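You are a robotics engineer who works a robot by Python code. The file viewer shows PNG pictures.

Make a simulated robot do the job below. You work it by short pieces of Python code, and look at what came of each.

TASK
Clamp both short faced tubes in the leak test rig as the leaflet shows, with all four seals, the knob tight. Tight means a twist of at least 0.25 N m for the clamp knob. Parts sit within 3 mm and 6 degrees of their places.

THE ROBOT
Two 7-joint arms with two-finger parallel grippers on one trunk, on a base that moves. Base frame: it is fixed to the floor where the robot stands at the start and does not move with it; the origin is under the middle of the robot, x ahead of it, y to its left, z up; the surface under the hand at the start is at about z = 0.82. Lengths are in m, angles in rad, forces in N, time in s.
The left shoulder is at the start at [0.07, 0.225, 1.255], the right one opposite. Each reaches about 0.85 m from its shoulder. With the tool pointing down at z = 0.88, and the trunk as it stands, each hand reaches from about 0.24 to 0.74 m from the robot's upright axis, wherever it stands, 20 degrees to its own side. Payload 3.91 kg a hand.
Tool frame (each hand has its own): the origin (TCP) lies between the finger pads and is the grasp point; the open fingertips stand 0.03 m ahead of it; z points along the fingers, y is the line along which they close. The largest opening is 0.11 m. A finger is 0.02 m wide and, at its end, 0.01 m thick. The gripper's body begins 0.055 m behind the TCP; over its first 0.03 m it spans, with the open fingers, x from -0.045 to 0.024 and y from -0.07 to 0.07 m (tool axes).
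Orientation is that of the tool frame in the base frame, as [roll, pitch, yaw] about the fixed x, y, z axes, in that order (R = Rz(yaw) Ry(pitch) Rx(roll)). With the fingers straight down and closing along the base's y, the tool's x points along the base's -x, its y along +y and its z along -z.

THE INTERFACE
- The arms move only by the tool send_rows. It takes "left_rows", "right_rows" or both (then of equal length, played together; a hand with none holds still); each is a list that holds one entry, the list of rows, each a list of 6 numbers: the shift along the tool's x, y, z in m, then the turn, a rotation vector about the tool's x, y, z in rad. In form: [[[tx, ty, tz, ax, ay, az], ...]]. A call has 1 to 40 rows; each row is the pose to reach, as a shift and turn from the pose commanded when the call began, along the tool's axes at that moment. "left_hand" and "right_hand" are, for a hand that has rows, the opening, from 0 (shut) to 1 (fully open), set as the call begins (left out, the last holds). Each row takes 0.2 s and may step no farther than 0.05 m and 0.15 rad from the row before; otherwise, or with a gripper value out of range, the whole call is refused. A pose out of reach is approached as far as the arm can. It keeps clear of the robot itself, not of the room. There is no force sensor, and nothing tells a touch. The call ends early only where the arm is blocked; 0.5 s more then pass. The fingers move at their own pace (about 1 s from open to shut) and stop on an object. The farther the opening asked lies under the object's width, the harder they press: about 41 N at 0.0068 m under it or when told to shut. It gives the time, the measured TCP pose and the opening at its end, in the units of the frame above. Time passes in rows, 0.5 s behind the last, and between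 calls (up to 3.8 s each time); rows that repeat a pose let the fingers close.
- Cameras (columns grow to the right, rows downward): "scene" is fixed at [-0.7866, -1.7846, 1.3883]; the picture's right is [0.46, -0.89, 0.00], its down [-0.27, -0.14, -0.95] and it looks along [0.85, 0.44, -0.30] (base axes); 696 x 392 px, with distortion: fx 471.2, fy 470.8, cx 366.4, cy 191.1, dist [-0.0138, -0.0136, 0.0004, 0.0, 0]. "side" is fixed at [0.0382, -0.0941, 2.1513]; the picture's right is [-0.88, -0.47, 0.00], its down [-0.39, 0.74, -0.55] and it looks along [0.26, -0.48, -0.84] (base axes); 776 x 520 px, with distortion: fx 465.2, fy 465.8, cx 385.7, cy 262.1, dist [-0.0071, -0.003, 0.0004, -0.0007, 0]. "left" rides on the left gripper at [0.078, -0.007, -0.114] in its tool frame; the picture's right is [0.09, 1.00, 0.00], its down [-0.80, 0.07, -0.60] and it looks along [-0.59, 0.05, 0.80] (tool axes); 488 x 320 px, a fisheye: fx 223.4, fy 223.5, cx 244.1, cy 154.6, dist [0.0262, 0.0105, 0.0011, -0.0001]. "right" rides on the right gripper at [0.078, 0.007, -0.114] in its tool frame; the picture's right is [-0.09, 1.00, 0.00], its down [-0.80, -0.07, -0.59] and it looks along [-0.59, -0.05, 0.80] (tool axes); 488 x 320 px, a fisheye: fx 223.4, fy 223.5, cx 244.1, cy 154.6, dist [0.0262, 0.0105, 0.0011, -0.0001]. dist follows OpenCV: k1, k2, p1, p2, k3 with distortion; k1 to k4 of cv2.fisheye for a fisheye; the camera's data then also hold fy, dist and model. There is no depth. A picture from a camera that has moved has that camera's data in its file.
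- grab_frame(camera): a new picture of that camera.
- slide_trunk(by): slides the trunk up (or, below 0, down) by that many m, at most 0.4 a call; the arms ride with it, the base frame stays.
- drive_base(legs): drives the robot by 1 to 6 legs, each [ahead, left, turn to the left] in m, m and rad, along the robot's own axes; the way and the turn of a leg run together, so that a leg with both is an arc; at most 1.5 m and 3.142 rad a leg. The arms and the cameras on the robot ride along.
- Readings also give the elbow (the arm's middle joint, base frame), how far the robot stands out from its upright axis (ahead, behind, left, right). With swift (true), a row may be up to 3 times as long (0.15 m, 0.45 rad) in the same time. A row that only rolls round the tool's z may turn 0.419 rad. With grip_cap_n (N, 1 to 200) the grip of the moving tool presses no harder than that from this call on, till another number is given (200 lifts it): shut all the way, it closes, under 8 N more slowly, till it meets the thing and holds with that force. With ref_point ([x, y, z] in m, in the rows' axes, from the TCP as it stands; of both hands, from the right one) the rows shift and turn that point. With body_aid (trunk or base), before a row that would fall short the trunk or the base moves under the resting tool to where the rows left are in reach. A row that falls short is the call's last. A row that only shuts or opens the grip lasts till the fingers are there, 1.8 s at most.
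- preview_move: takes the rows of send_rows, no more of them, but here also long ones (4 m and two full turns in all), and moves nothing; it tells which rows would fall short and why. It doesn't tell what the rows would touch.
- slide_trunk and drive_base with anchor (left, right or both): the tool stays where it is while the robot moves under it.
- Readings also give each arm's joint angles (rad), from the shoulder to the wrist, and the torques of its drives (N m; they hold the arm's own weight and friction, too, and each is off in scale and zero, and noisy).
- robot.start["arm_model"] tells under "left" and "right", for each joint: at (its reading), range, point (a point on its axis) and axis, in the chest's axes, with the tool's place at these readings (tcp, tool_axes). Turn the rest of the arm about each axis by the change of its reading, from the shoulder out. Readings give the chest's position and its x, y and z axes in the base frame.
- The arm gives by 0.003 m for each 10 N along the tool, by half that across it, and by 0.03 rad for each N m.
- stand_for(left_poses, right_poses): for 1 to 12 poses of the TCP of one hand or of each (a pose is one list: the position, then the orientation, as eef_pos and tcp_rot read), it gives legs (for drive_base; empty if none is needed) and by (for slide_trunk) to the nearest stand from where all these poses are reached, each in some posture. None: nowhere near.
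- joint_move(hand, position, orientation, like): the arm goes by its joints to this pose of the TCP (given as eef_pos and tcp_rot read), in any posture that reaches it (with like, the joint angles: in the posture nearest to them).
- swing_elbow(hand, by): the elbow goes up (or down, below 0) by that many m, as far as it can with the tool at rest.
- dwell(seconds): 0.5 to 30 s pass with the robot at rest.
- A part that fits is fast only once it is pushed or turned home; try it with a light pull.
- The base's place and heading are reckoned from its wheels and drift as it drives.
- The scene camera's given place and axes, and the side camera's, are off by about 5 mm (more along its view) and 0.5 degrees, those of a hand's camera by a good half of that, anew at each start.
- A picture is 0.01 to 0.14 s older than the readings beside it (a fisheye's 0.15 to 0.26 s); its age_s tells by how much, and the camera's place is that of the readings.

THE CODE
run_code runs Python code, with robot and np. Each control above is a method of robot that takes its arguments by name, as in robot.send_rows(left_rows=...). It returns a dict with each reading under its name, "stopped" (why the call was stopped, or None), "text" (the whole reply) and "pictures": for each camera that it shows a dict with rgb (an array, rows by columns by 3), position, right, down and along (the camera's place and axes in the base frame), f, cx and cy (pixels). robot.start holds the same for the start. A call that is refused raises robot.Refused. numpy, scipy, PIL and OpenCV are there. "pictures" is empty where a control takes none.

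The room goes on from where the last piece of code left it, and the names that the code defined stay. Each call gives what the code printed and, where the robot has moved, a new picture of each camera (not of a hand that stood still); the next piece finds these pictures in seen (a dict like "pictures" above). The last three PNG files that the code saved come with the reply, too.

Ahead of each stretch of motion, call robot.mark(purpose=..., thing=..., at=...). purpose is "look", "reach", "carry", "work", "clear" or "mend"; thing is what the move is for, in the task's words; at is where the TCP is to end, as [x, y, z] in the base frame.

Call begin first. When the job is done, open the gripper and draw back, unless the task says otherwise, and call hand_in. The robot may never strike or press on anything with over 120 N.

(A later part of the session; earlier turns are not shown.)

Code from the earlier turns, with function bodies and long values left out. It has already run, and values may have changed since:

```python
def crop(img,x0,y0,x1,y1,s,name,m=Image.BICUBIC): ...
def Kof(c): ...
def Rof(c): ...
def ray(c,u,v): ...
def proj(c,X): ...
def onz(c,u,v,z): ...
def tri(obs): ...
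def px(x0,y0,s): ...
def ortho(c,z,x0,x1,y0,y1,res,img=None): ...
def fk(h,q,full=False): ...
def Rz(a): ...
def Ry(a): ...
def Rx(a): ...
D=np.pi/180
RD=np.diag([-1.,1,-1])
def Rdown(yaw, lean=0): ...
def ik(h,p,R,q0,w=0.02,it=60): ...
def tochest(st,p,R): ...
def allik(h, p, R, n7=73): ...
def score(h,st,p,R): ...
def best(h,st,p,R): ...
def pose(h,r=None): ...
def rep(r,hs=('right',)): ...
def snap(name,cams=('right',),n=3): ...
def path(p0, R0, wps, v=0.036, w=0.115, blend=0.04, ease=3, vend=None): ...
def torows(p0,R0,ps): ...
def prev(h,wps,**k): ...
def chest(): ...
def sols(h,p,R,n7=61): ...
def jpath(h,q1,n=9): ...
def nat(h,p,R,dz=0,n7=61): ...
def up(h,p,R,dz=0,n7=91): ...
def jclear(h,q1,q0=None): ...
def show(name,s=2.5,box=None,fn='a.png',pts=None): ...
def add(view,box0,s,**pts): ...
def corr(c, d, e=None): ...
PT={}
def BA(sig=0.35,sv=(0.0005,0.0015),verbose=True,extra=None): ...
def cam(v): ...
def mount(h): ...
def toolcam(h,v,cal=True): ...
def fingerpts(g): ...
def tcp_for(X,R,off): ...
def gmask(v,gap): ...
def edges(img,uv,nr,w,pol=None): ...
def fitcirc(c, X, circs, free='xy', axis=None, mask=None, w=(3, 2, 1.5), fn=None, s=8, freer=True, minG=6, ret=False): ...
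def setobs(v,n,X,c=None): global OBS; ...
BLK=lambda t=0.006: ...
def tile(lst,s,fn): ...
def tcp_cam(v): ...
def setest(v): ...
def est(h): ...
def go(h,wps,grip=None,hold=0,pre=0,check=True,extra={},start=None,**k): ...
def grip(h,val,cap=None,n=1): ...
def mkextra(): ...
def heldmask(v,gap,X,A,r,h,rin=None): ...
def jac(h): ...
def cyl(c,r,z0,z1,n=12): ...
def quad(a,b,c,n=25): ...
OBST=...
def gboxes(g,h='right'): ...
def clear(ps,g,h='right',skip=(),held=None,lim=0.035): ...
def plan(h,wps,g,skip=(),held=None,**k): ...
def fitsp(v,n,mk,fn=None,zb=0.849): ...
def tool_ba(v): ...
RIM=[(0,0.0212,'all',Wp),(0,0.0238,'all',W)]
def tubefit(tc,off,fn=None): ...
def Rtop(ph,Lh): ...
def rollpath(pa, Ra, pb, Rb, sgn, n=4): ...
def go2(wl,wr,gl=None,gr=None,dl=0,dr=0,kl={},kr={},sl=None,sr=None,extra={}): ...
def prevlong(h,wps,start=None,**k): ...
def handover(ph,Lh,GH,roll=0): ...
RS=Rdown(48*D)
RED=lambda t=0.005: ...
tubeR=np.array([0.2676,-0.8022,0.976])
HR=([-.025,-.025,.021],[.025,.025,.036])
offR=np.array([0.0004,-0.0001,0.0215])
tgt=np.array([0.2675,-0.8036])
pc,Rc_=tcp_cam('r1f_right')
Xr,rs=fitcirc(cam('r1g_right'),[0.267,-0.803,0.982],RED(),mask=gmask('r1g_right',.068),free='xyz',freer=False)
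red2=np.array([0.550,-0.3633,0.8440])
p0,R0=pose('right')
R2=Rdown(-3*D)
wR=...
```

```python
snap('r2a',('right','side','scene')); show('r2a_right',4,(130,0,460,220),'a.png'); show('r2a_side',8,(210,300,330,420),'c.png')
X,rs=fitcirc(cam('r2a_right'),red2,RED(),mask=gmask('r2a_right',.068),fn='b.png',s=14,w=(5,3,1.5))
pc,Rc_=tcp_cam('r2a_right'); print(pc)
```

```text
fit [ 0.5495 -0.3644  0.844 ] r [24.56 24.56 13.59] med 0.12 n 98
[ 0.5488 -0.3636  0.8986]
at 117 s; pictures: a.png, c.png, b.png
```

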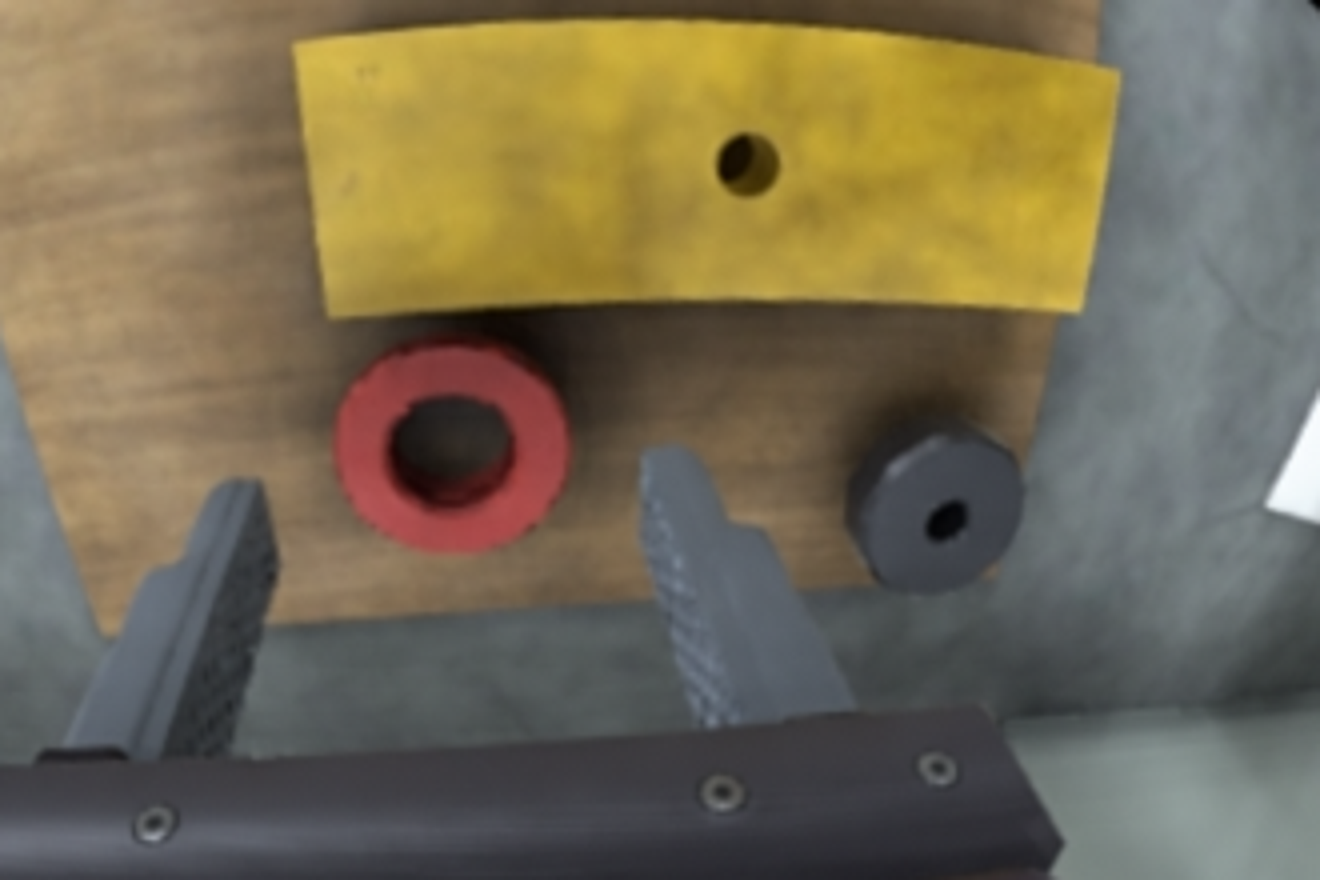

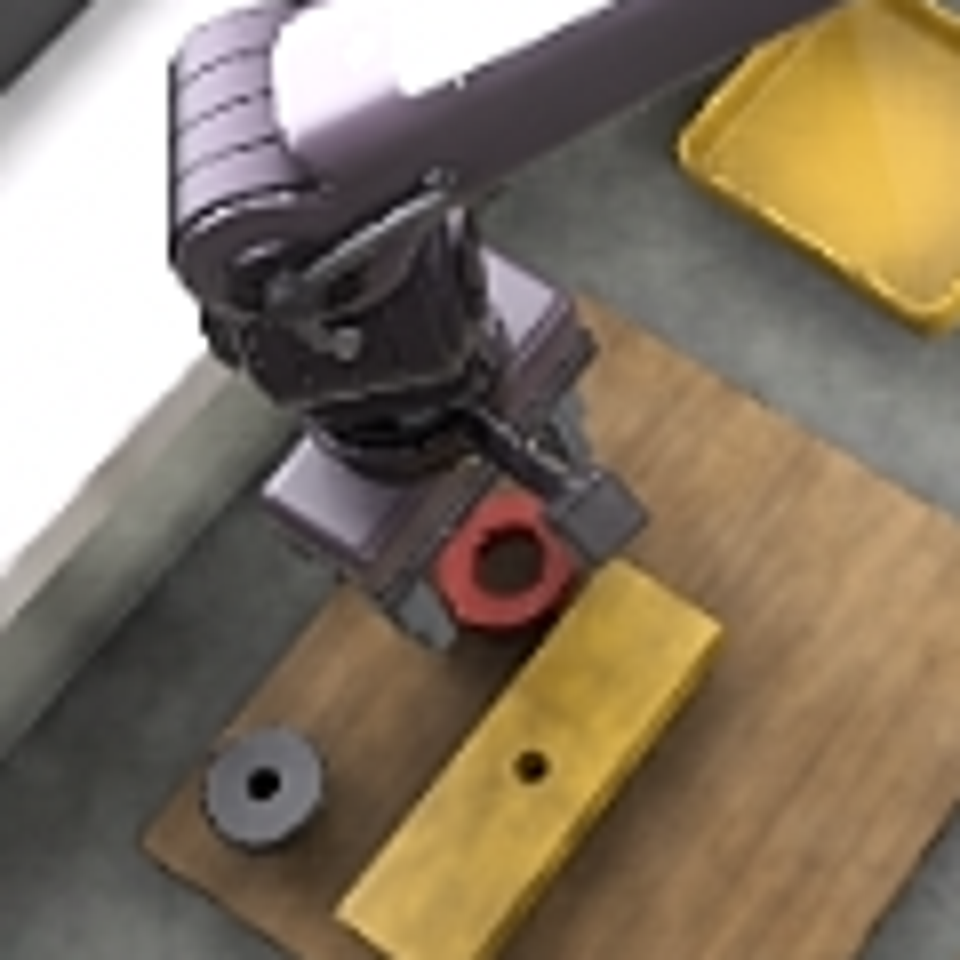

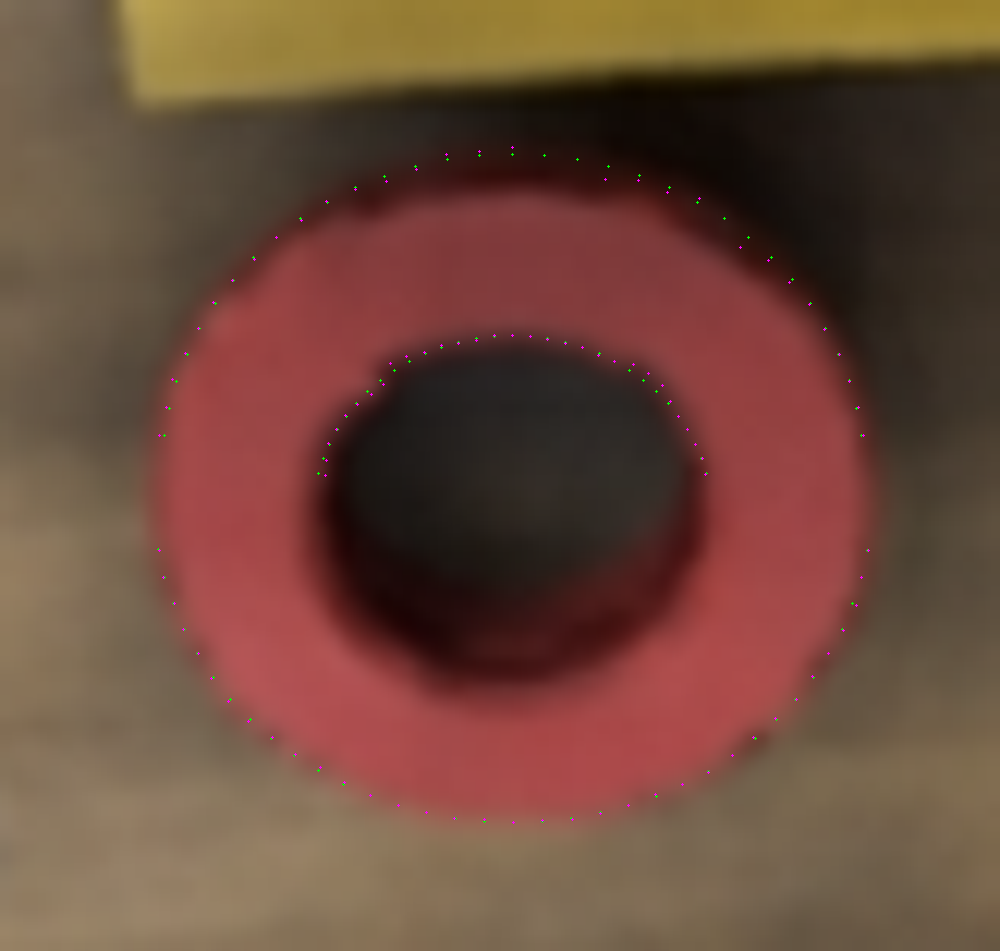

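```python
setobs('r2a_right','red2',X)
add('r2a_right',(130,0),4,bar1=(291,43),bar2=(1122,69),bar3=(1082,314),bar4=(329,319),hole=(748,164),knob=(946,520))
r=go('right',[([X[0],X[1],0.8635],R2)],start=(pc,Rc_),v=0.014,ease=2)
snap('r2b',('right',)); tc=toolcam('right','r2b_right')
Xr,rs=fitcirc(tc,[0,0,0.0215],RED(),axis=RD,mask=gmask('r2b_right',.068),w=(5,3,1.5))
print(tcp_cam('r2b_right')[0])
```

```text
t 118.4 stopped None chest [0.0244, -0.2414, 1.4468] base [0.0223, -0.2447, 0.0]
right [0.5512, -0.3627, 0.8647] [-3.137, 0.003, 3.09] gap 0.068 
  q [1.072, 0.124, -1.902, 0.661, -0.944, -0.028, 2.239] tq [17.47, -0.81, 3.89, 0.91, -0.01, -0.18, 0.01] el [0.354, -0.4851, 1.2984]
  rows 4 err mm [1.7 1.7 1.2] deg [-0.27 -0.16  0.04]
  fit [0.0032 0.0003 0.0215] r [24.3  24.3  13.24] med 0.17 n 91
[ 0.5524 -0.3637  0.8648]
at 118 s; pictures: scene, right, side
```

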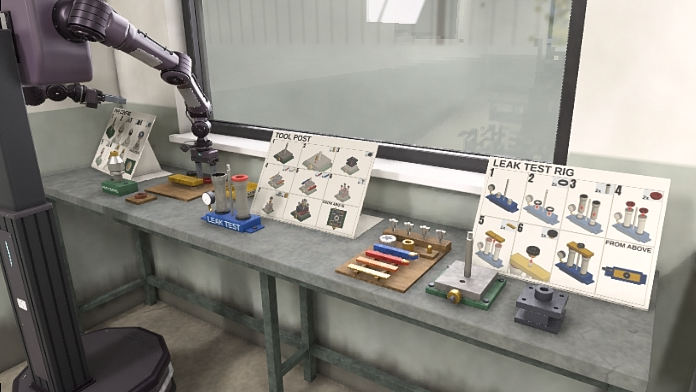

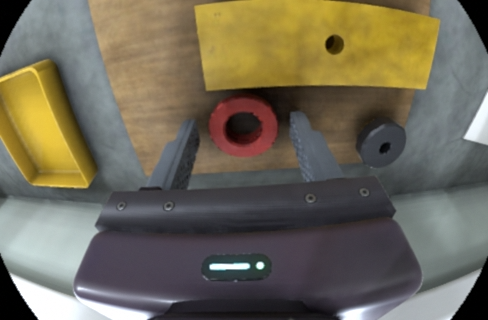

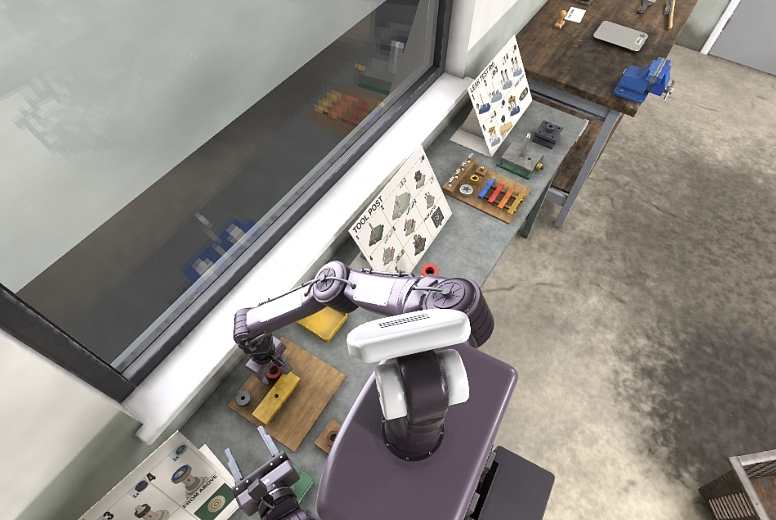

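```python
r=robot.send_rows(right_rows=[[[0.0015,0.0003,0.0015,0,0,0]]*4],right_hand=0.0); rep(r)
snap('r2c',('right',)); tc=toolcam('right','r2c_right'); show('r2c_right',8,(180,70,310,190),'a.png')
Xr,rs=fitcirc(tc,[0,0,0.0215],RED(),axis=RD,mask=gmask('r2c_right',.05),w=(5,3,1.5))
print(tcp_cam('r2c_right')[0])
```

```text
t 119.8 stopped None chest [0.0245, -0.2412, 1.4468] base [0.0223, -0.2447, 0.0]
right [0.5491, -0.3623, 0.8629] [-3.138, 0.004, 3.091] gap 0.049 
  q [1.068, 0.129, -1.899, 0.674, -0.939, -0.038, 2.243] tq [17.95, -1.2, 3.92, 0.95, 0.0, -0.13, 0.02] el [0.3493, -0.4887, 1.2951]
  fit [-0.0025 -0.0006  0.0215] r [25.44 25.44 14.26] med 0.19 n 80
[ 0.5493 -0.3633  0.8635]
at 120 s; pictures: scene, right, side, a.png
```

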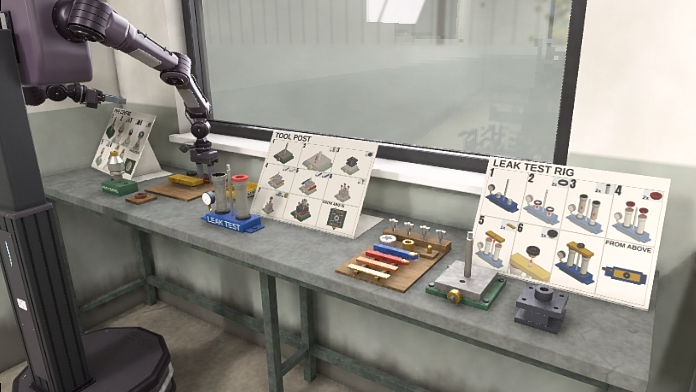

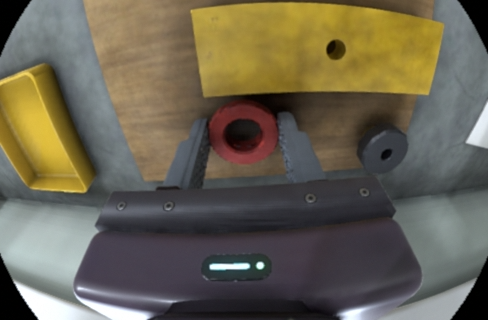

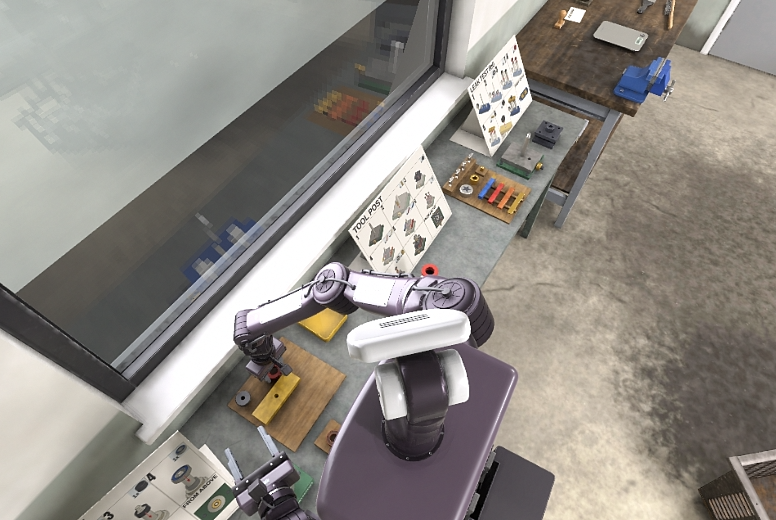

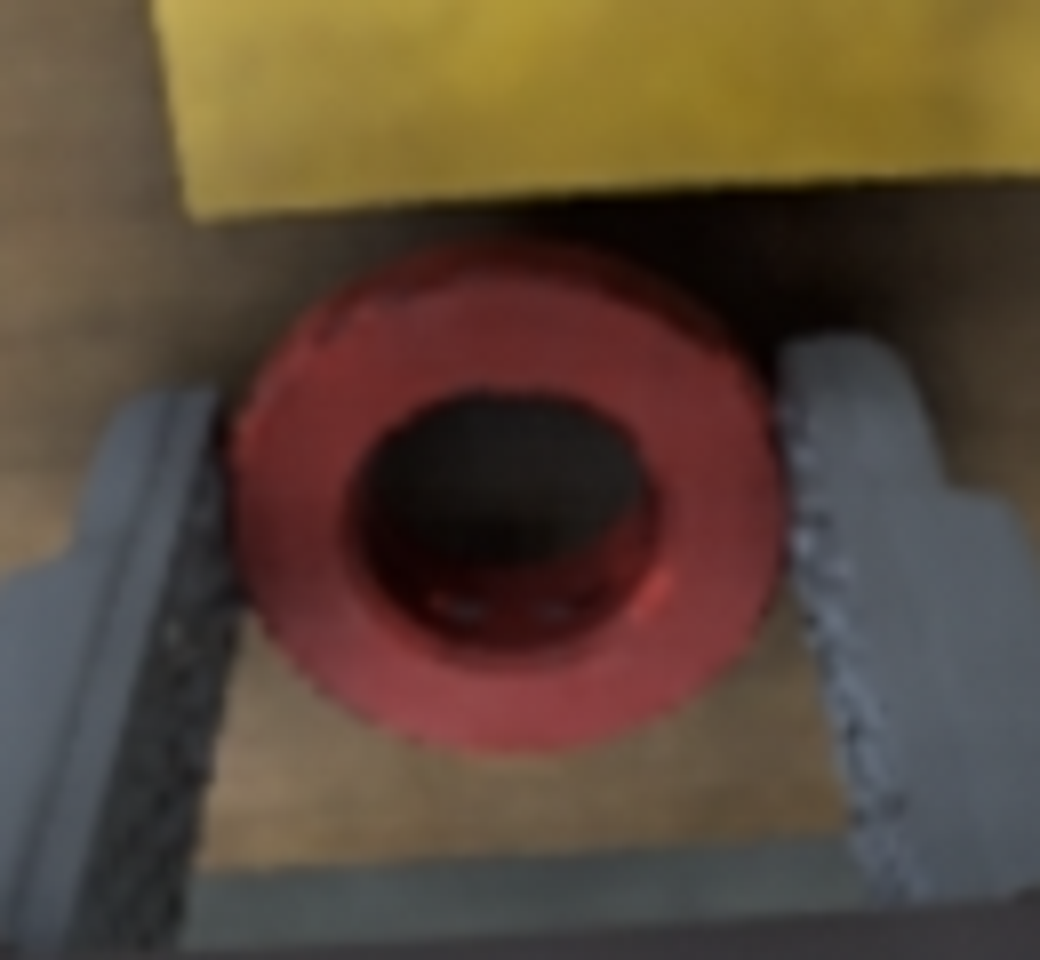

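```python
offR=np.array([-0.0016,-0.0003,0.020]); tubeL=np.array([0.2765,-0.7072,0.976])
p0,R0=setest('r2c_right')
wR=[(p0+[0,0,0.04],R0,0.02),([0.51,-0.39,0.99],Rdown(0*D),0.06),([0.35,-0.63,1.06],Rdown(35*D),0.08),(tcp_for(tubeL+[0.001,0.001,0.04],RS,offR),RS)]
plan('right',wR,0.05,held=HR)
robot.mark(purpose='carry',thing='second red seal into the left tube',at=[0.2765,-0.7072,1.002])
r=go('right',wR)
```

```text
17 rows; 45 {'stud': (0.009, 'held', 44), 'sill': (0.027, 'body2', 1), 'bar': (0.007, 'held', 1), 'tubeL': (0.024, 'held', 44)} every row is in reach
t 124.3 stopped None chest [0.0227, -0.2445, 1.4449] base [0.0223, -0.2447, 0.0]
right [0.2773, -0.7061, 1.0352] [3.139, 0.001, -2.308] gap 0.049 
  q [1.368, 1.817, -1.943, 2.025, -1.028, -0.194, 0.883] tq [2.71, 3.54, 6.2, 2.16, -0.02, -0.22, -0.06] el [0.0365, -0.7632, 1.4504]
  rows 17 err mm [ 1.1  1.1 -0.8] deg [ 0.14  0.07 -0.24]
at 124 s; pictures: scene, right, side
```

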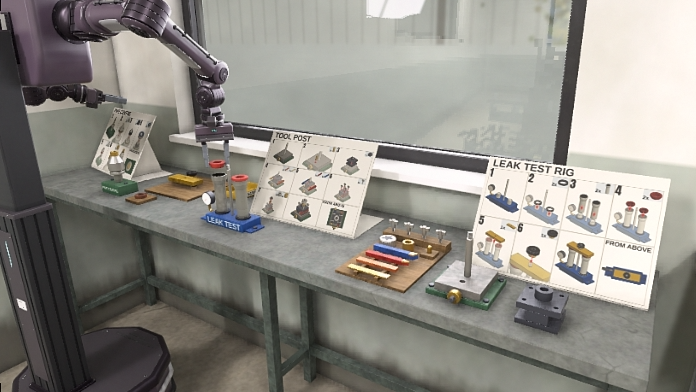

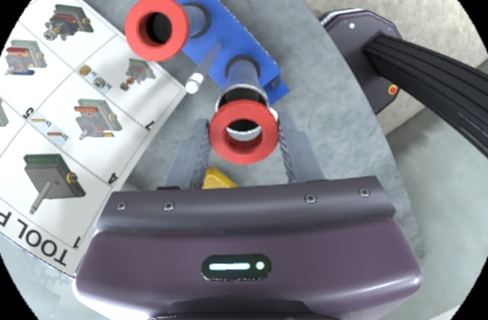

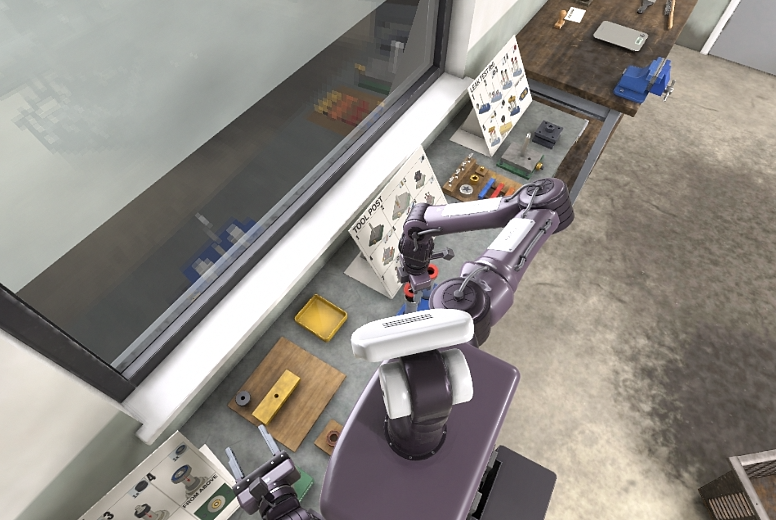

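```python
snap('r2d',('right',)); show('r2d_right',5,(110,0,330,190),'a.png')
tc=toolcam('right','r2d_right')
Xr,rs=fitcirc(tc,offR,RED(),axis=RD,mask=gmask('r2d_right',.05))
mk=heldmask('r2d_right',.05,Xr,RD,0.025,0.005)
Xs,rs=fitcirc(cam('r2d_right'),tubeL,RIM,mask=mk,fn='b.png',freer=False,w=(4,2.5,1.5))
pc,Rc_=tcp_cam('r2d_right'); print(pc+Rc_@Xr)
```

```text
fit [-0.0014 -0.0003  0.02  ] r [25.3  25.3  13.43] med 0.11 n 87
  fit [ 0.278  -0.7055  0.976 ] r [21.2 23.8] med 0.17 n 66
[ 0.278  -0.7046  1.017 ]
at 124 s; pictures: a.png, b.png
```

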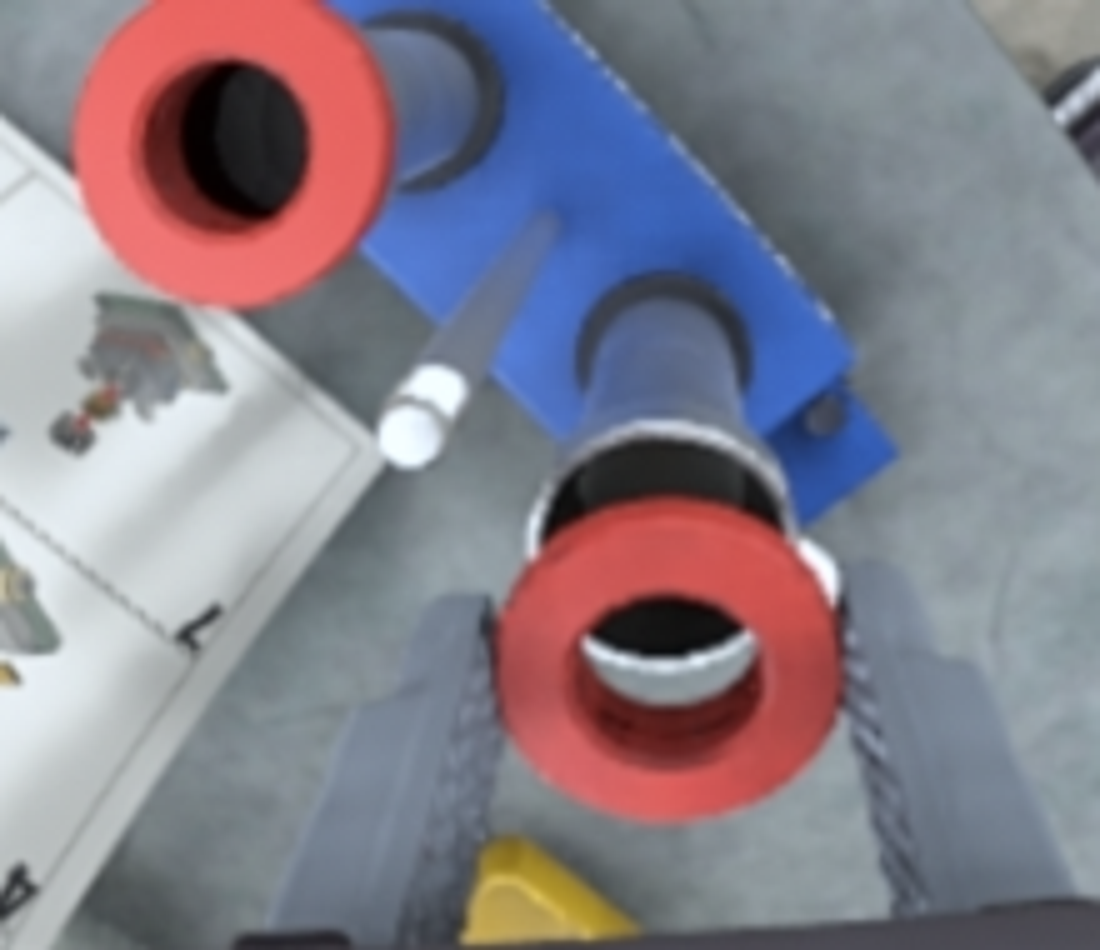

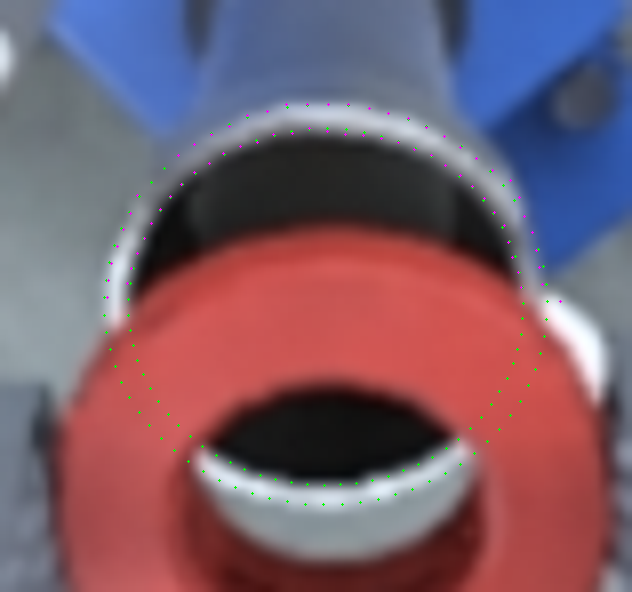

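```python
offR=Xr.copy(); tgt=Xs[:2]+[-0.0005,-0.0006]
r=go('right',[(tcp_for([*tgt,0.9945],RS,offR),RS)],start=(pc,Rc_),v=0.01,ease=2)
snap('r2e',('right',)); show('r2e_right',5,(110,0,330,190),'a.png')
Xs,rs=fitcirc(cam('r2e_right'),tubeL,RIM,mask=mk,fn='b.png',freer=False,w=(4,2.5,1.5))
pc,Rc_=tcp_cam('r2e_right'); print(pc+Rc_@offR)
Xs2,rs=fitcirc(cam('r2e_right'),[*tubeL[:2],0.856],[(-0.005,0.0238,(-100,100))],w=(4,2.5,1.5))
```

```text
t 125.6 stopped None chest [0.0226, -0.2445, 1.4449] base [0.0223, -0.2447, 0.0]
right [0.2764, -0.7086, 1.0136] [3.139, 0.001, -2.308] gap 0.049 
  q [1.332, 1.77, -1.99, 1.977, -0.941, -0.197, 0.869] tq [3.06, 3.26, 5.62, 2.12, -0.05, -0.21, 0.01] el [0.047, -0.7663, 1.4467]
  rows 4 err mm [-0.  -1.6 -0.9] deg [ 0.14  0.07 -0.24]
  fit [ 0.2779 -0.707   0.976 ] r [21.2 23.8] med 0.44 n 27
[ 0.2771 -0.7076  0.9943]
  fit [ 0.2773 -0.7076  0.856 ] r [23.62] med 0.1 n 42
at 126 s; pictures: scene, right, side, a.png, b.png
```

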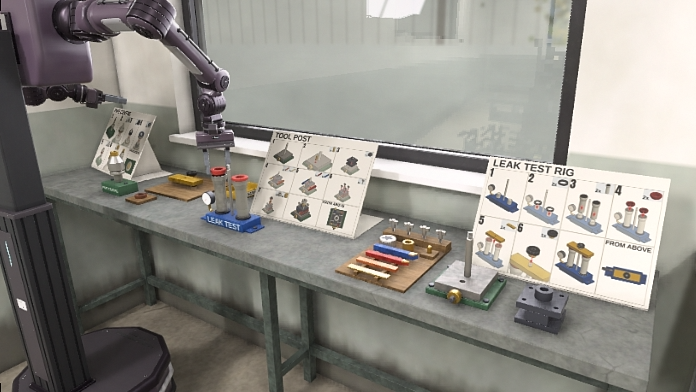

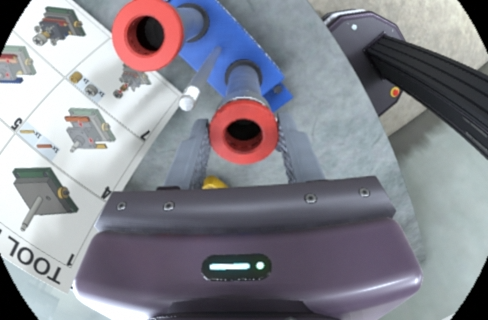

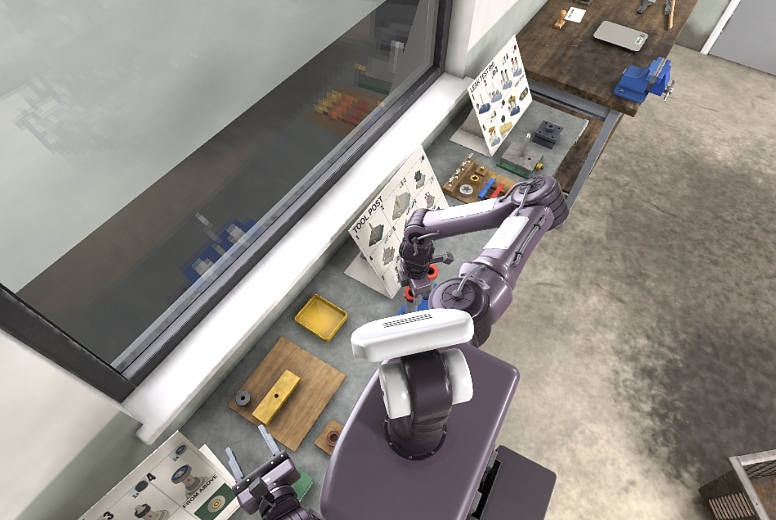

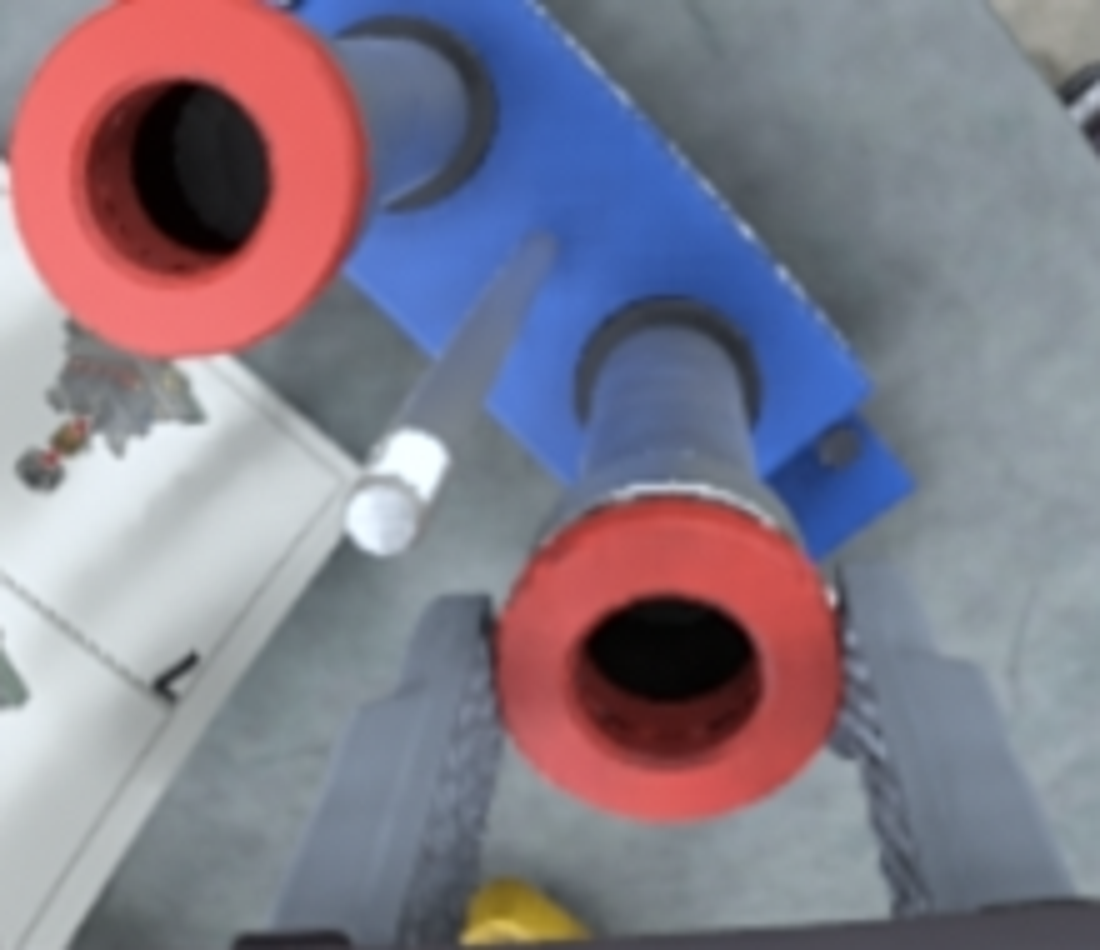

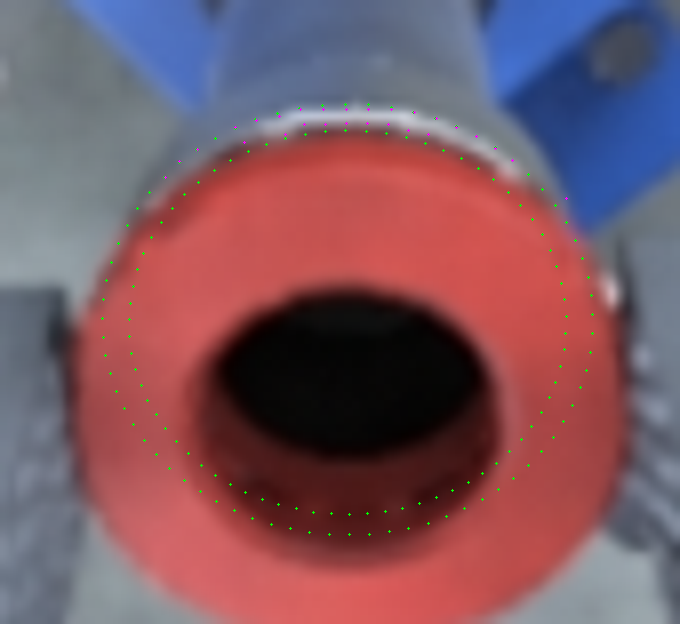

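```python
tgt=np.array([0.2775,-0.7073])
r=go('right',[(tcp_for([*tgt,0.9815],Rc_,offR),Rc_)],start=(pc,Rc_),v=0.004,ease=2)
snap('r2f',('right','scene')); show('r2f_right',5,(100,0,330,190),'a.png'); show('r2f_scene',14,(200,150,265,205),'c.png')
pc,Rc_=tcp_cam('r2f_right')
Xr,rs=fitcirc(toolcam('right','r2f_right'),offR,RED(),axis=RD,mask=gmask('r1d_right',.05)); print(pc+Rc_@Xr)
Xs2,rs=fitcirc(cam('r2f_right'),[*tubeL[:2],0.856],[(-0.005,0.0238,(-100,100))],w=(4,2.5,1.5))
```

```text
t 126.8 stopped None chest [0.0227, -0.2444, 1.4449] base [0.0223, -0.2447, 0.0]
right [0.2761, -0.7083, 1.0035] [-3.141, 0.0, -2.308] gap 0.049 
  q [1.312, 1.745, -2.014, 1.957, -0.894, -0.204, 0.867] tq [2.21, 3.96, 4.42, 2.48, -0.25, 0.07, 0.0] el [0.0551, -0.7671, 1.4453]
  rows 5 err mm [-0.3 -0.1  2. ] deg [-0.09 -0.08 -0.01]
  fit [-0.0015 -0.0001  0.02  ] r [25.23 25.23 13.4 ] med 0.1 n 86
[ 0.2762 -0.707   0.9831]
  fit [ 0.2761 -0.7082  0.856 ] r [23.7] med 0.14 n 42
at 127 s; pictures: scene, right, side, a.png, c.png
```

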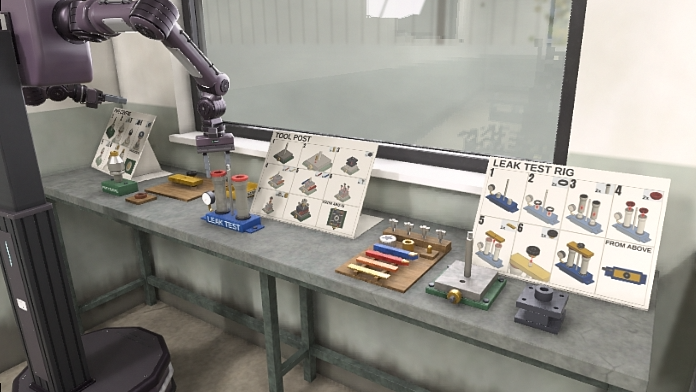

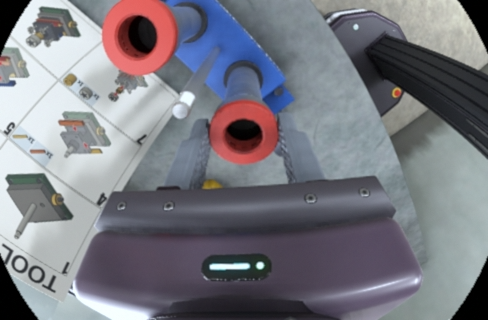

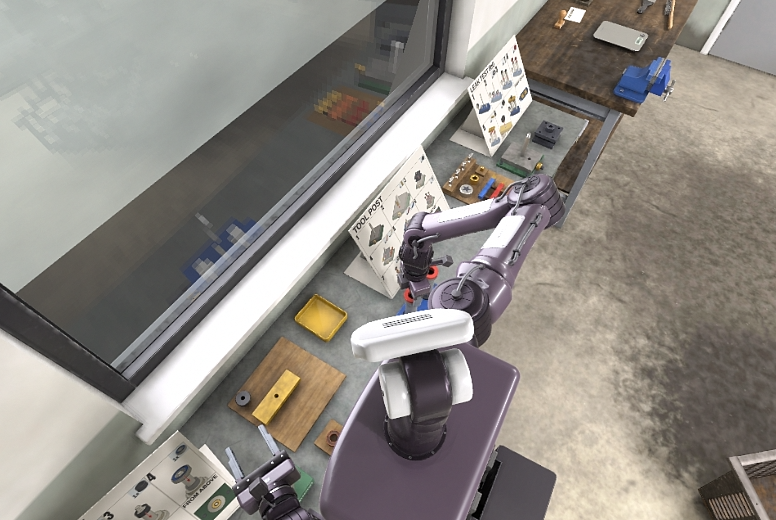

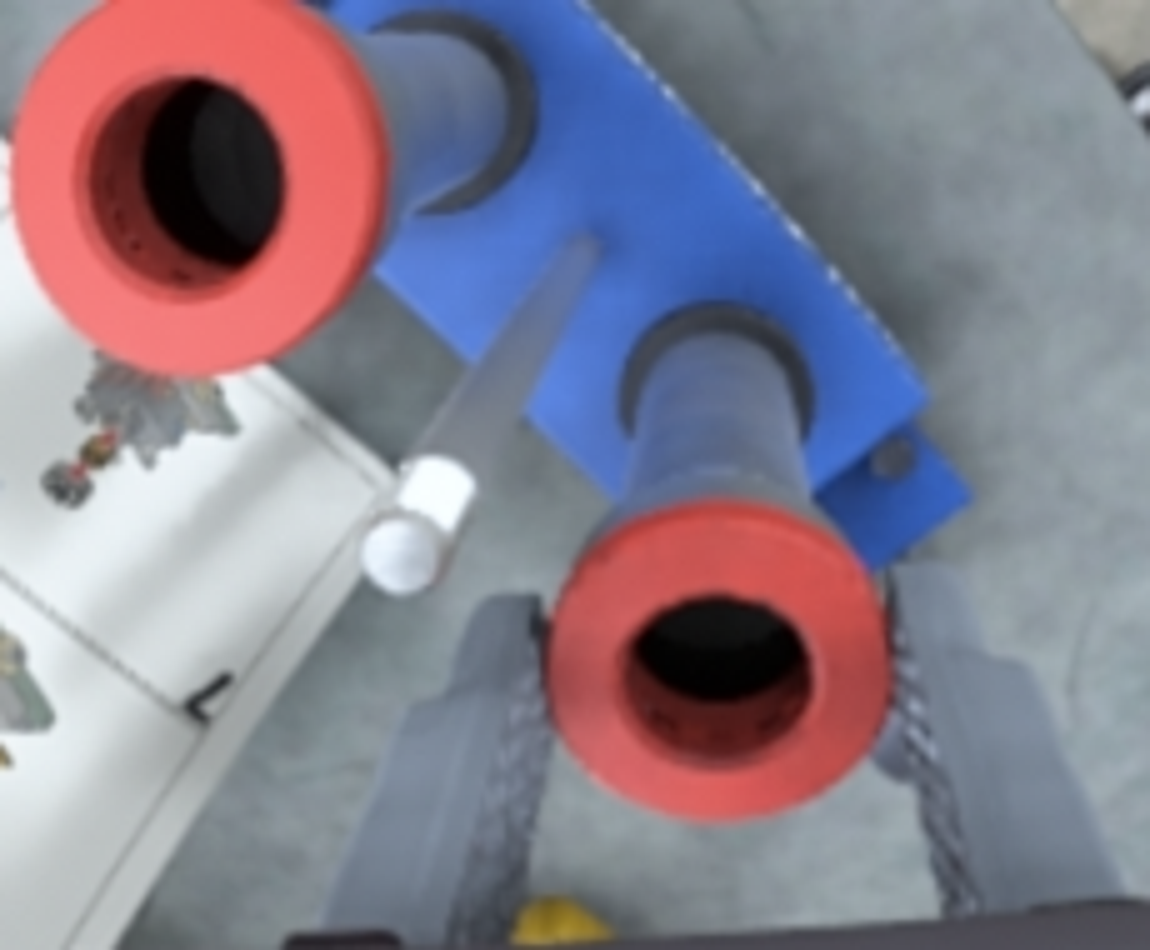

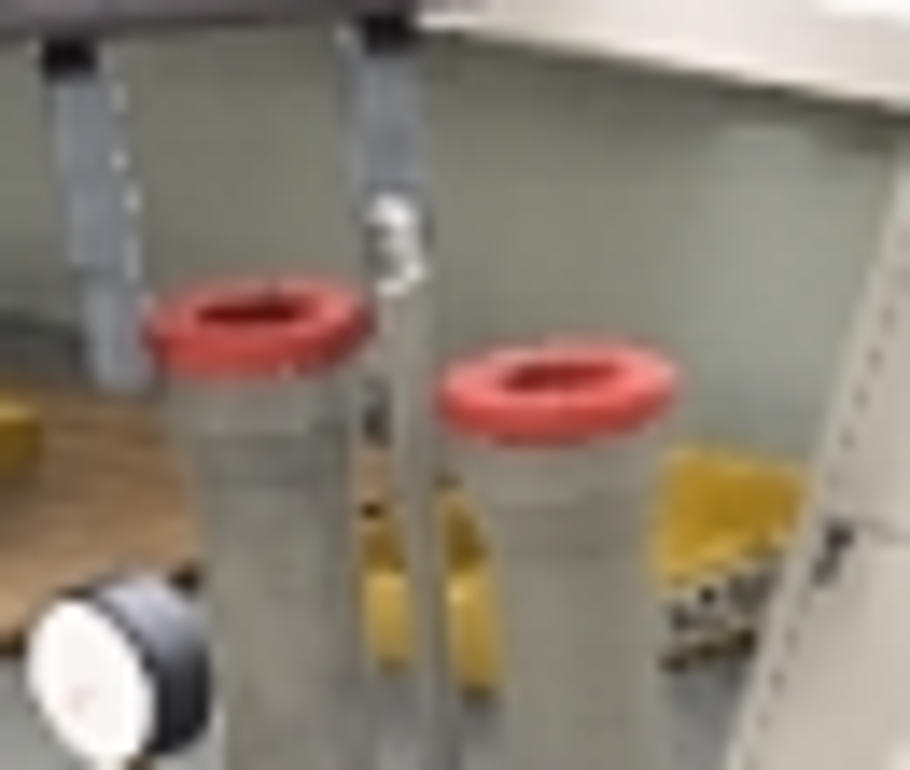

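```python
robot.mark(purpose='clear',thing='second red seal',at=[0.277,-0.706,1.07])
r=grip('right',0.070/0.11,n=1)
snap('r2g',('right',))
OBST['tubeL']=cyl((0.2765,-0.7072),0.025,0.855,0.983)
BA(sv=(0.001,0.002),extra=mkextra(),verbose=False)
for n in ('bar1','bar2','bar3','bar4','hole','knob'): print(n,PT[n])
ax=(PT['bar2']-PT['bar1']+PT['bar3']-PT['bar4'])/2; print(np.arctan2(ax[0],ax[1])/D,np.linalg.norm(ax),np.linalg.norm(PT['bar3']-PT['bar2']))
show('b2c_right',9,(75,140,175,210),'a.png',None); show(cam('b2a_right'),9,(90,120,260,200),'b.png',np.array([[*PT[n][:2],z] for n in('bar1','bar2') for z in(0.855,0.85,0.845,0.84,0.835,0.83)]))
show(cam('b1c_right'),9,(320,60,470,190),'c.png',np.array([[*PT[n][:2],z] for n in('bar1','bar2','knob') for z in(0.855,0.85,0.845,0.84,0.835,0.83)]))
```

```text
t 127.6 stopped None chest [0.0226, -0.2446, 1.4448] base [0.0223, -0.2447, 0.0]
right [0.2732, -0.7084, 1.0009] [-3.141, -0.001, -2.308] gap 0.07 
  q [1.311, 1.745, -2.016, 1.957, -0.888, -0.204, 0.866] tq [3.57, 3.26, 5.48, 1.77, -0.12, -0.03, -0.06] el [0.0551, -0.7671, 1.4453]
bar1 [ 0.4646 -0.3782  0.8549]
bar2 [ 0.4743 -0.2269  0.8554]
bar3 [ 0.5247 -0.2293  0.855 ]
bar4 [ 0.5145 -0.3812  0.8551]
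hole [ 0.4943 -0.304   0.8549]
knob [ 0.5735 -0.2548  0.8536]
3.756548981102897 0.15193397923244806 0.05047236831028304
at 128 s; pictures: scene, right, side, a.png, b.png, c.png
```

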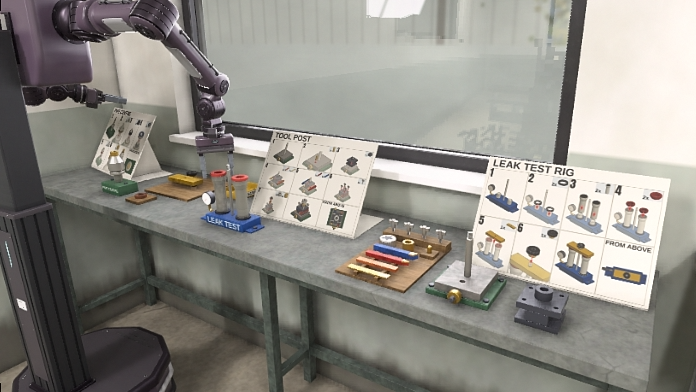

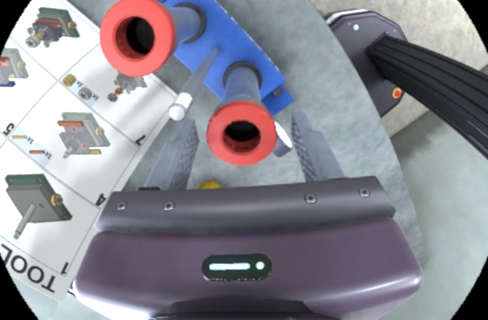

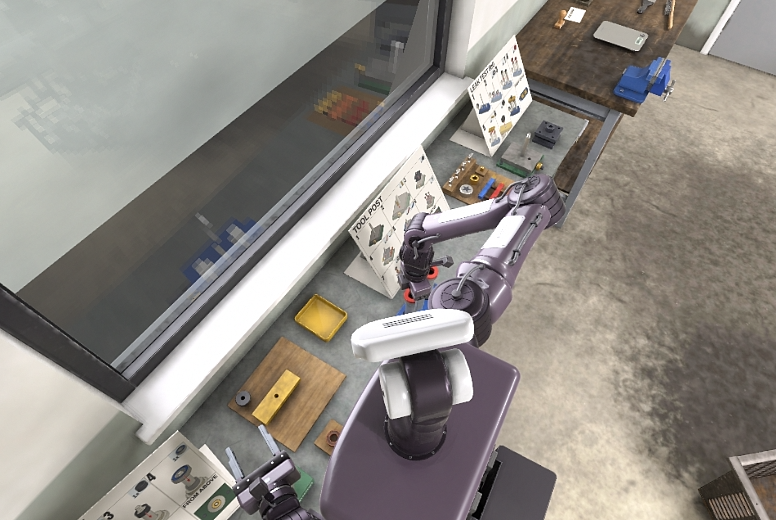

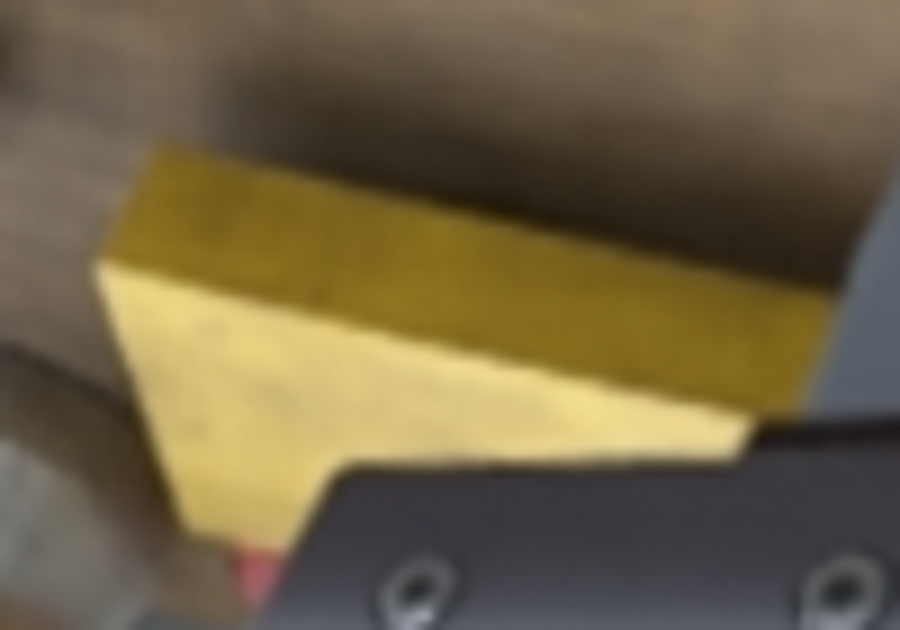

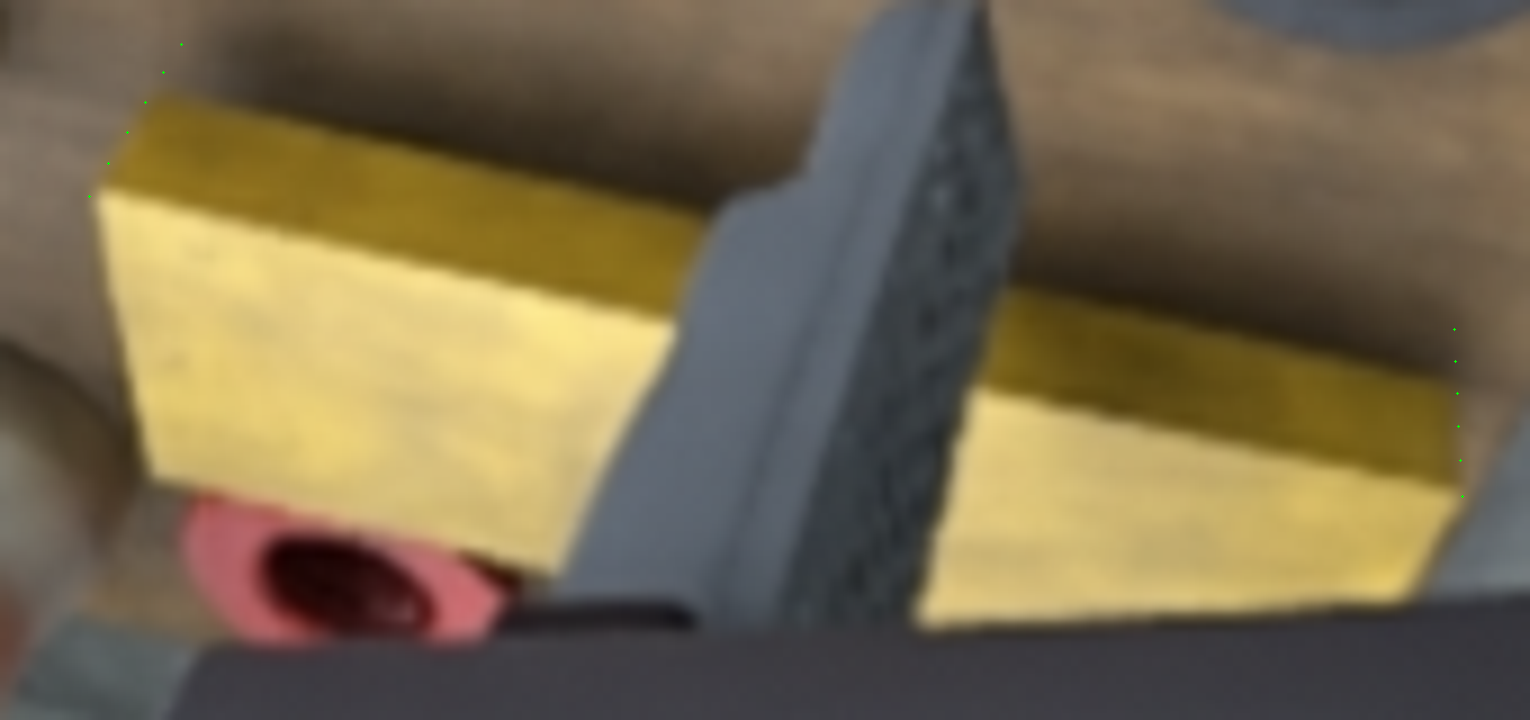

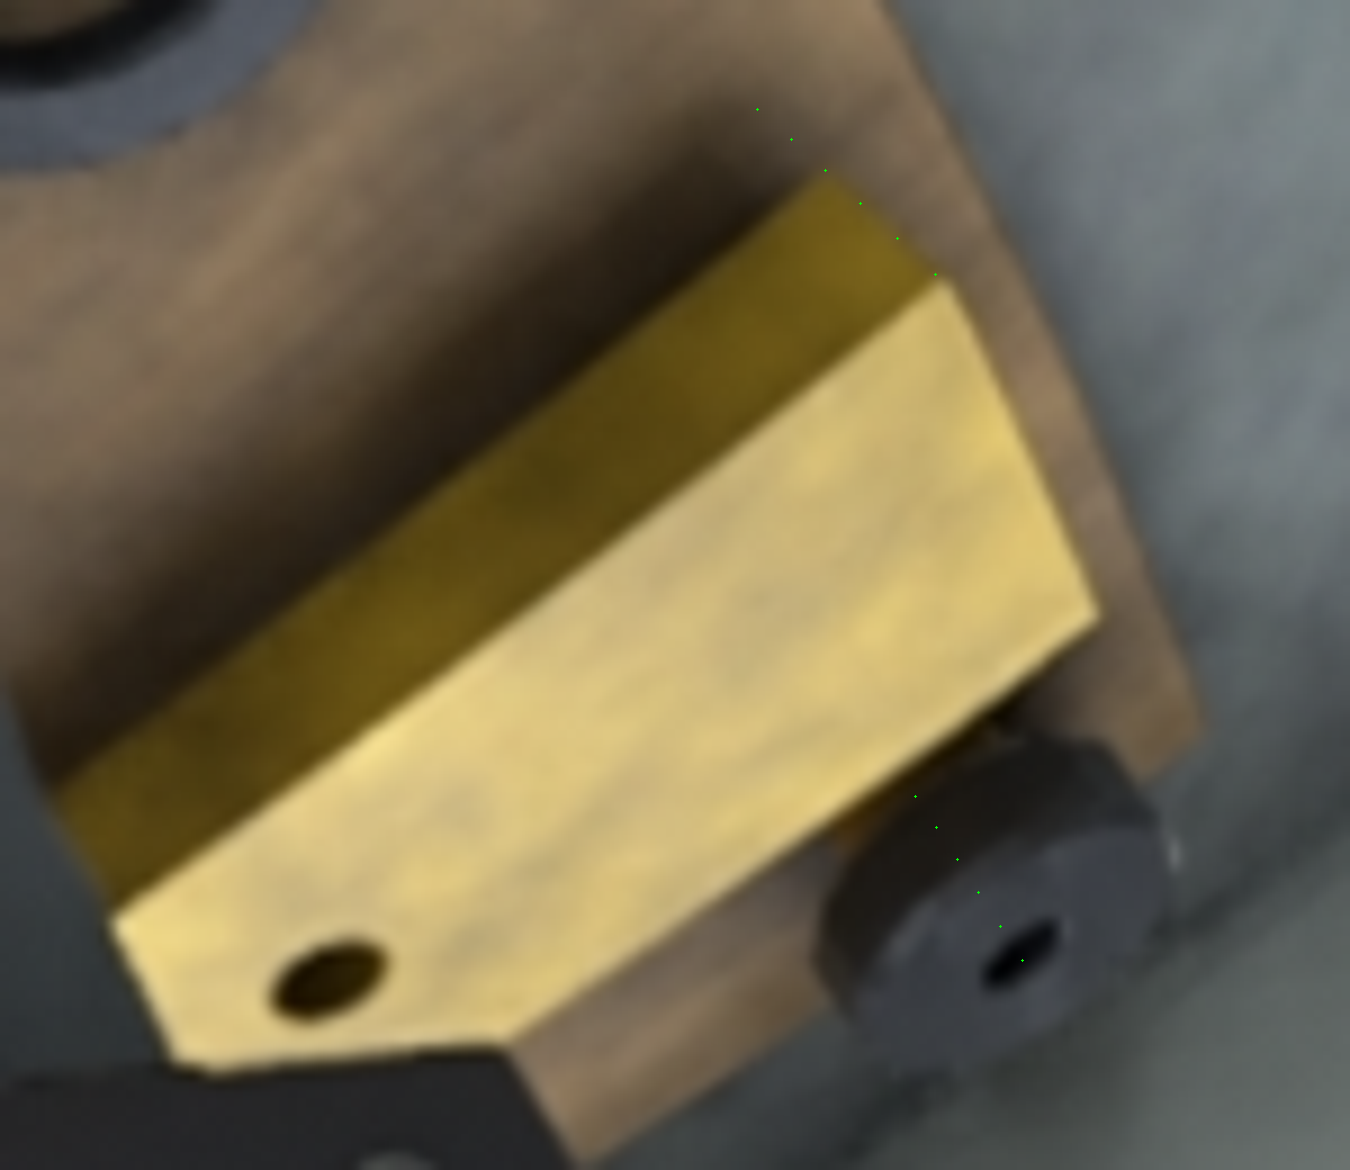

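```python
import inspect
snap('n0',('side','scene','right'))
show('n0_side',2.0,None,'a.png'); show('n0_scene',3.0,(200,60,560,300),'b.png'); show('n0_right',2.5,None,'c.png')
```

```text
at 128 s; pictures: a.png, b.png, c.png
```

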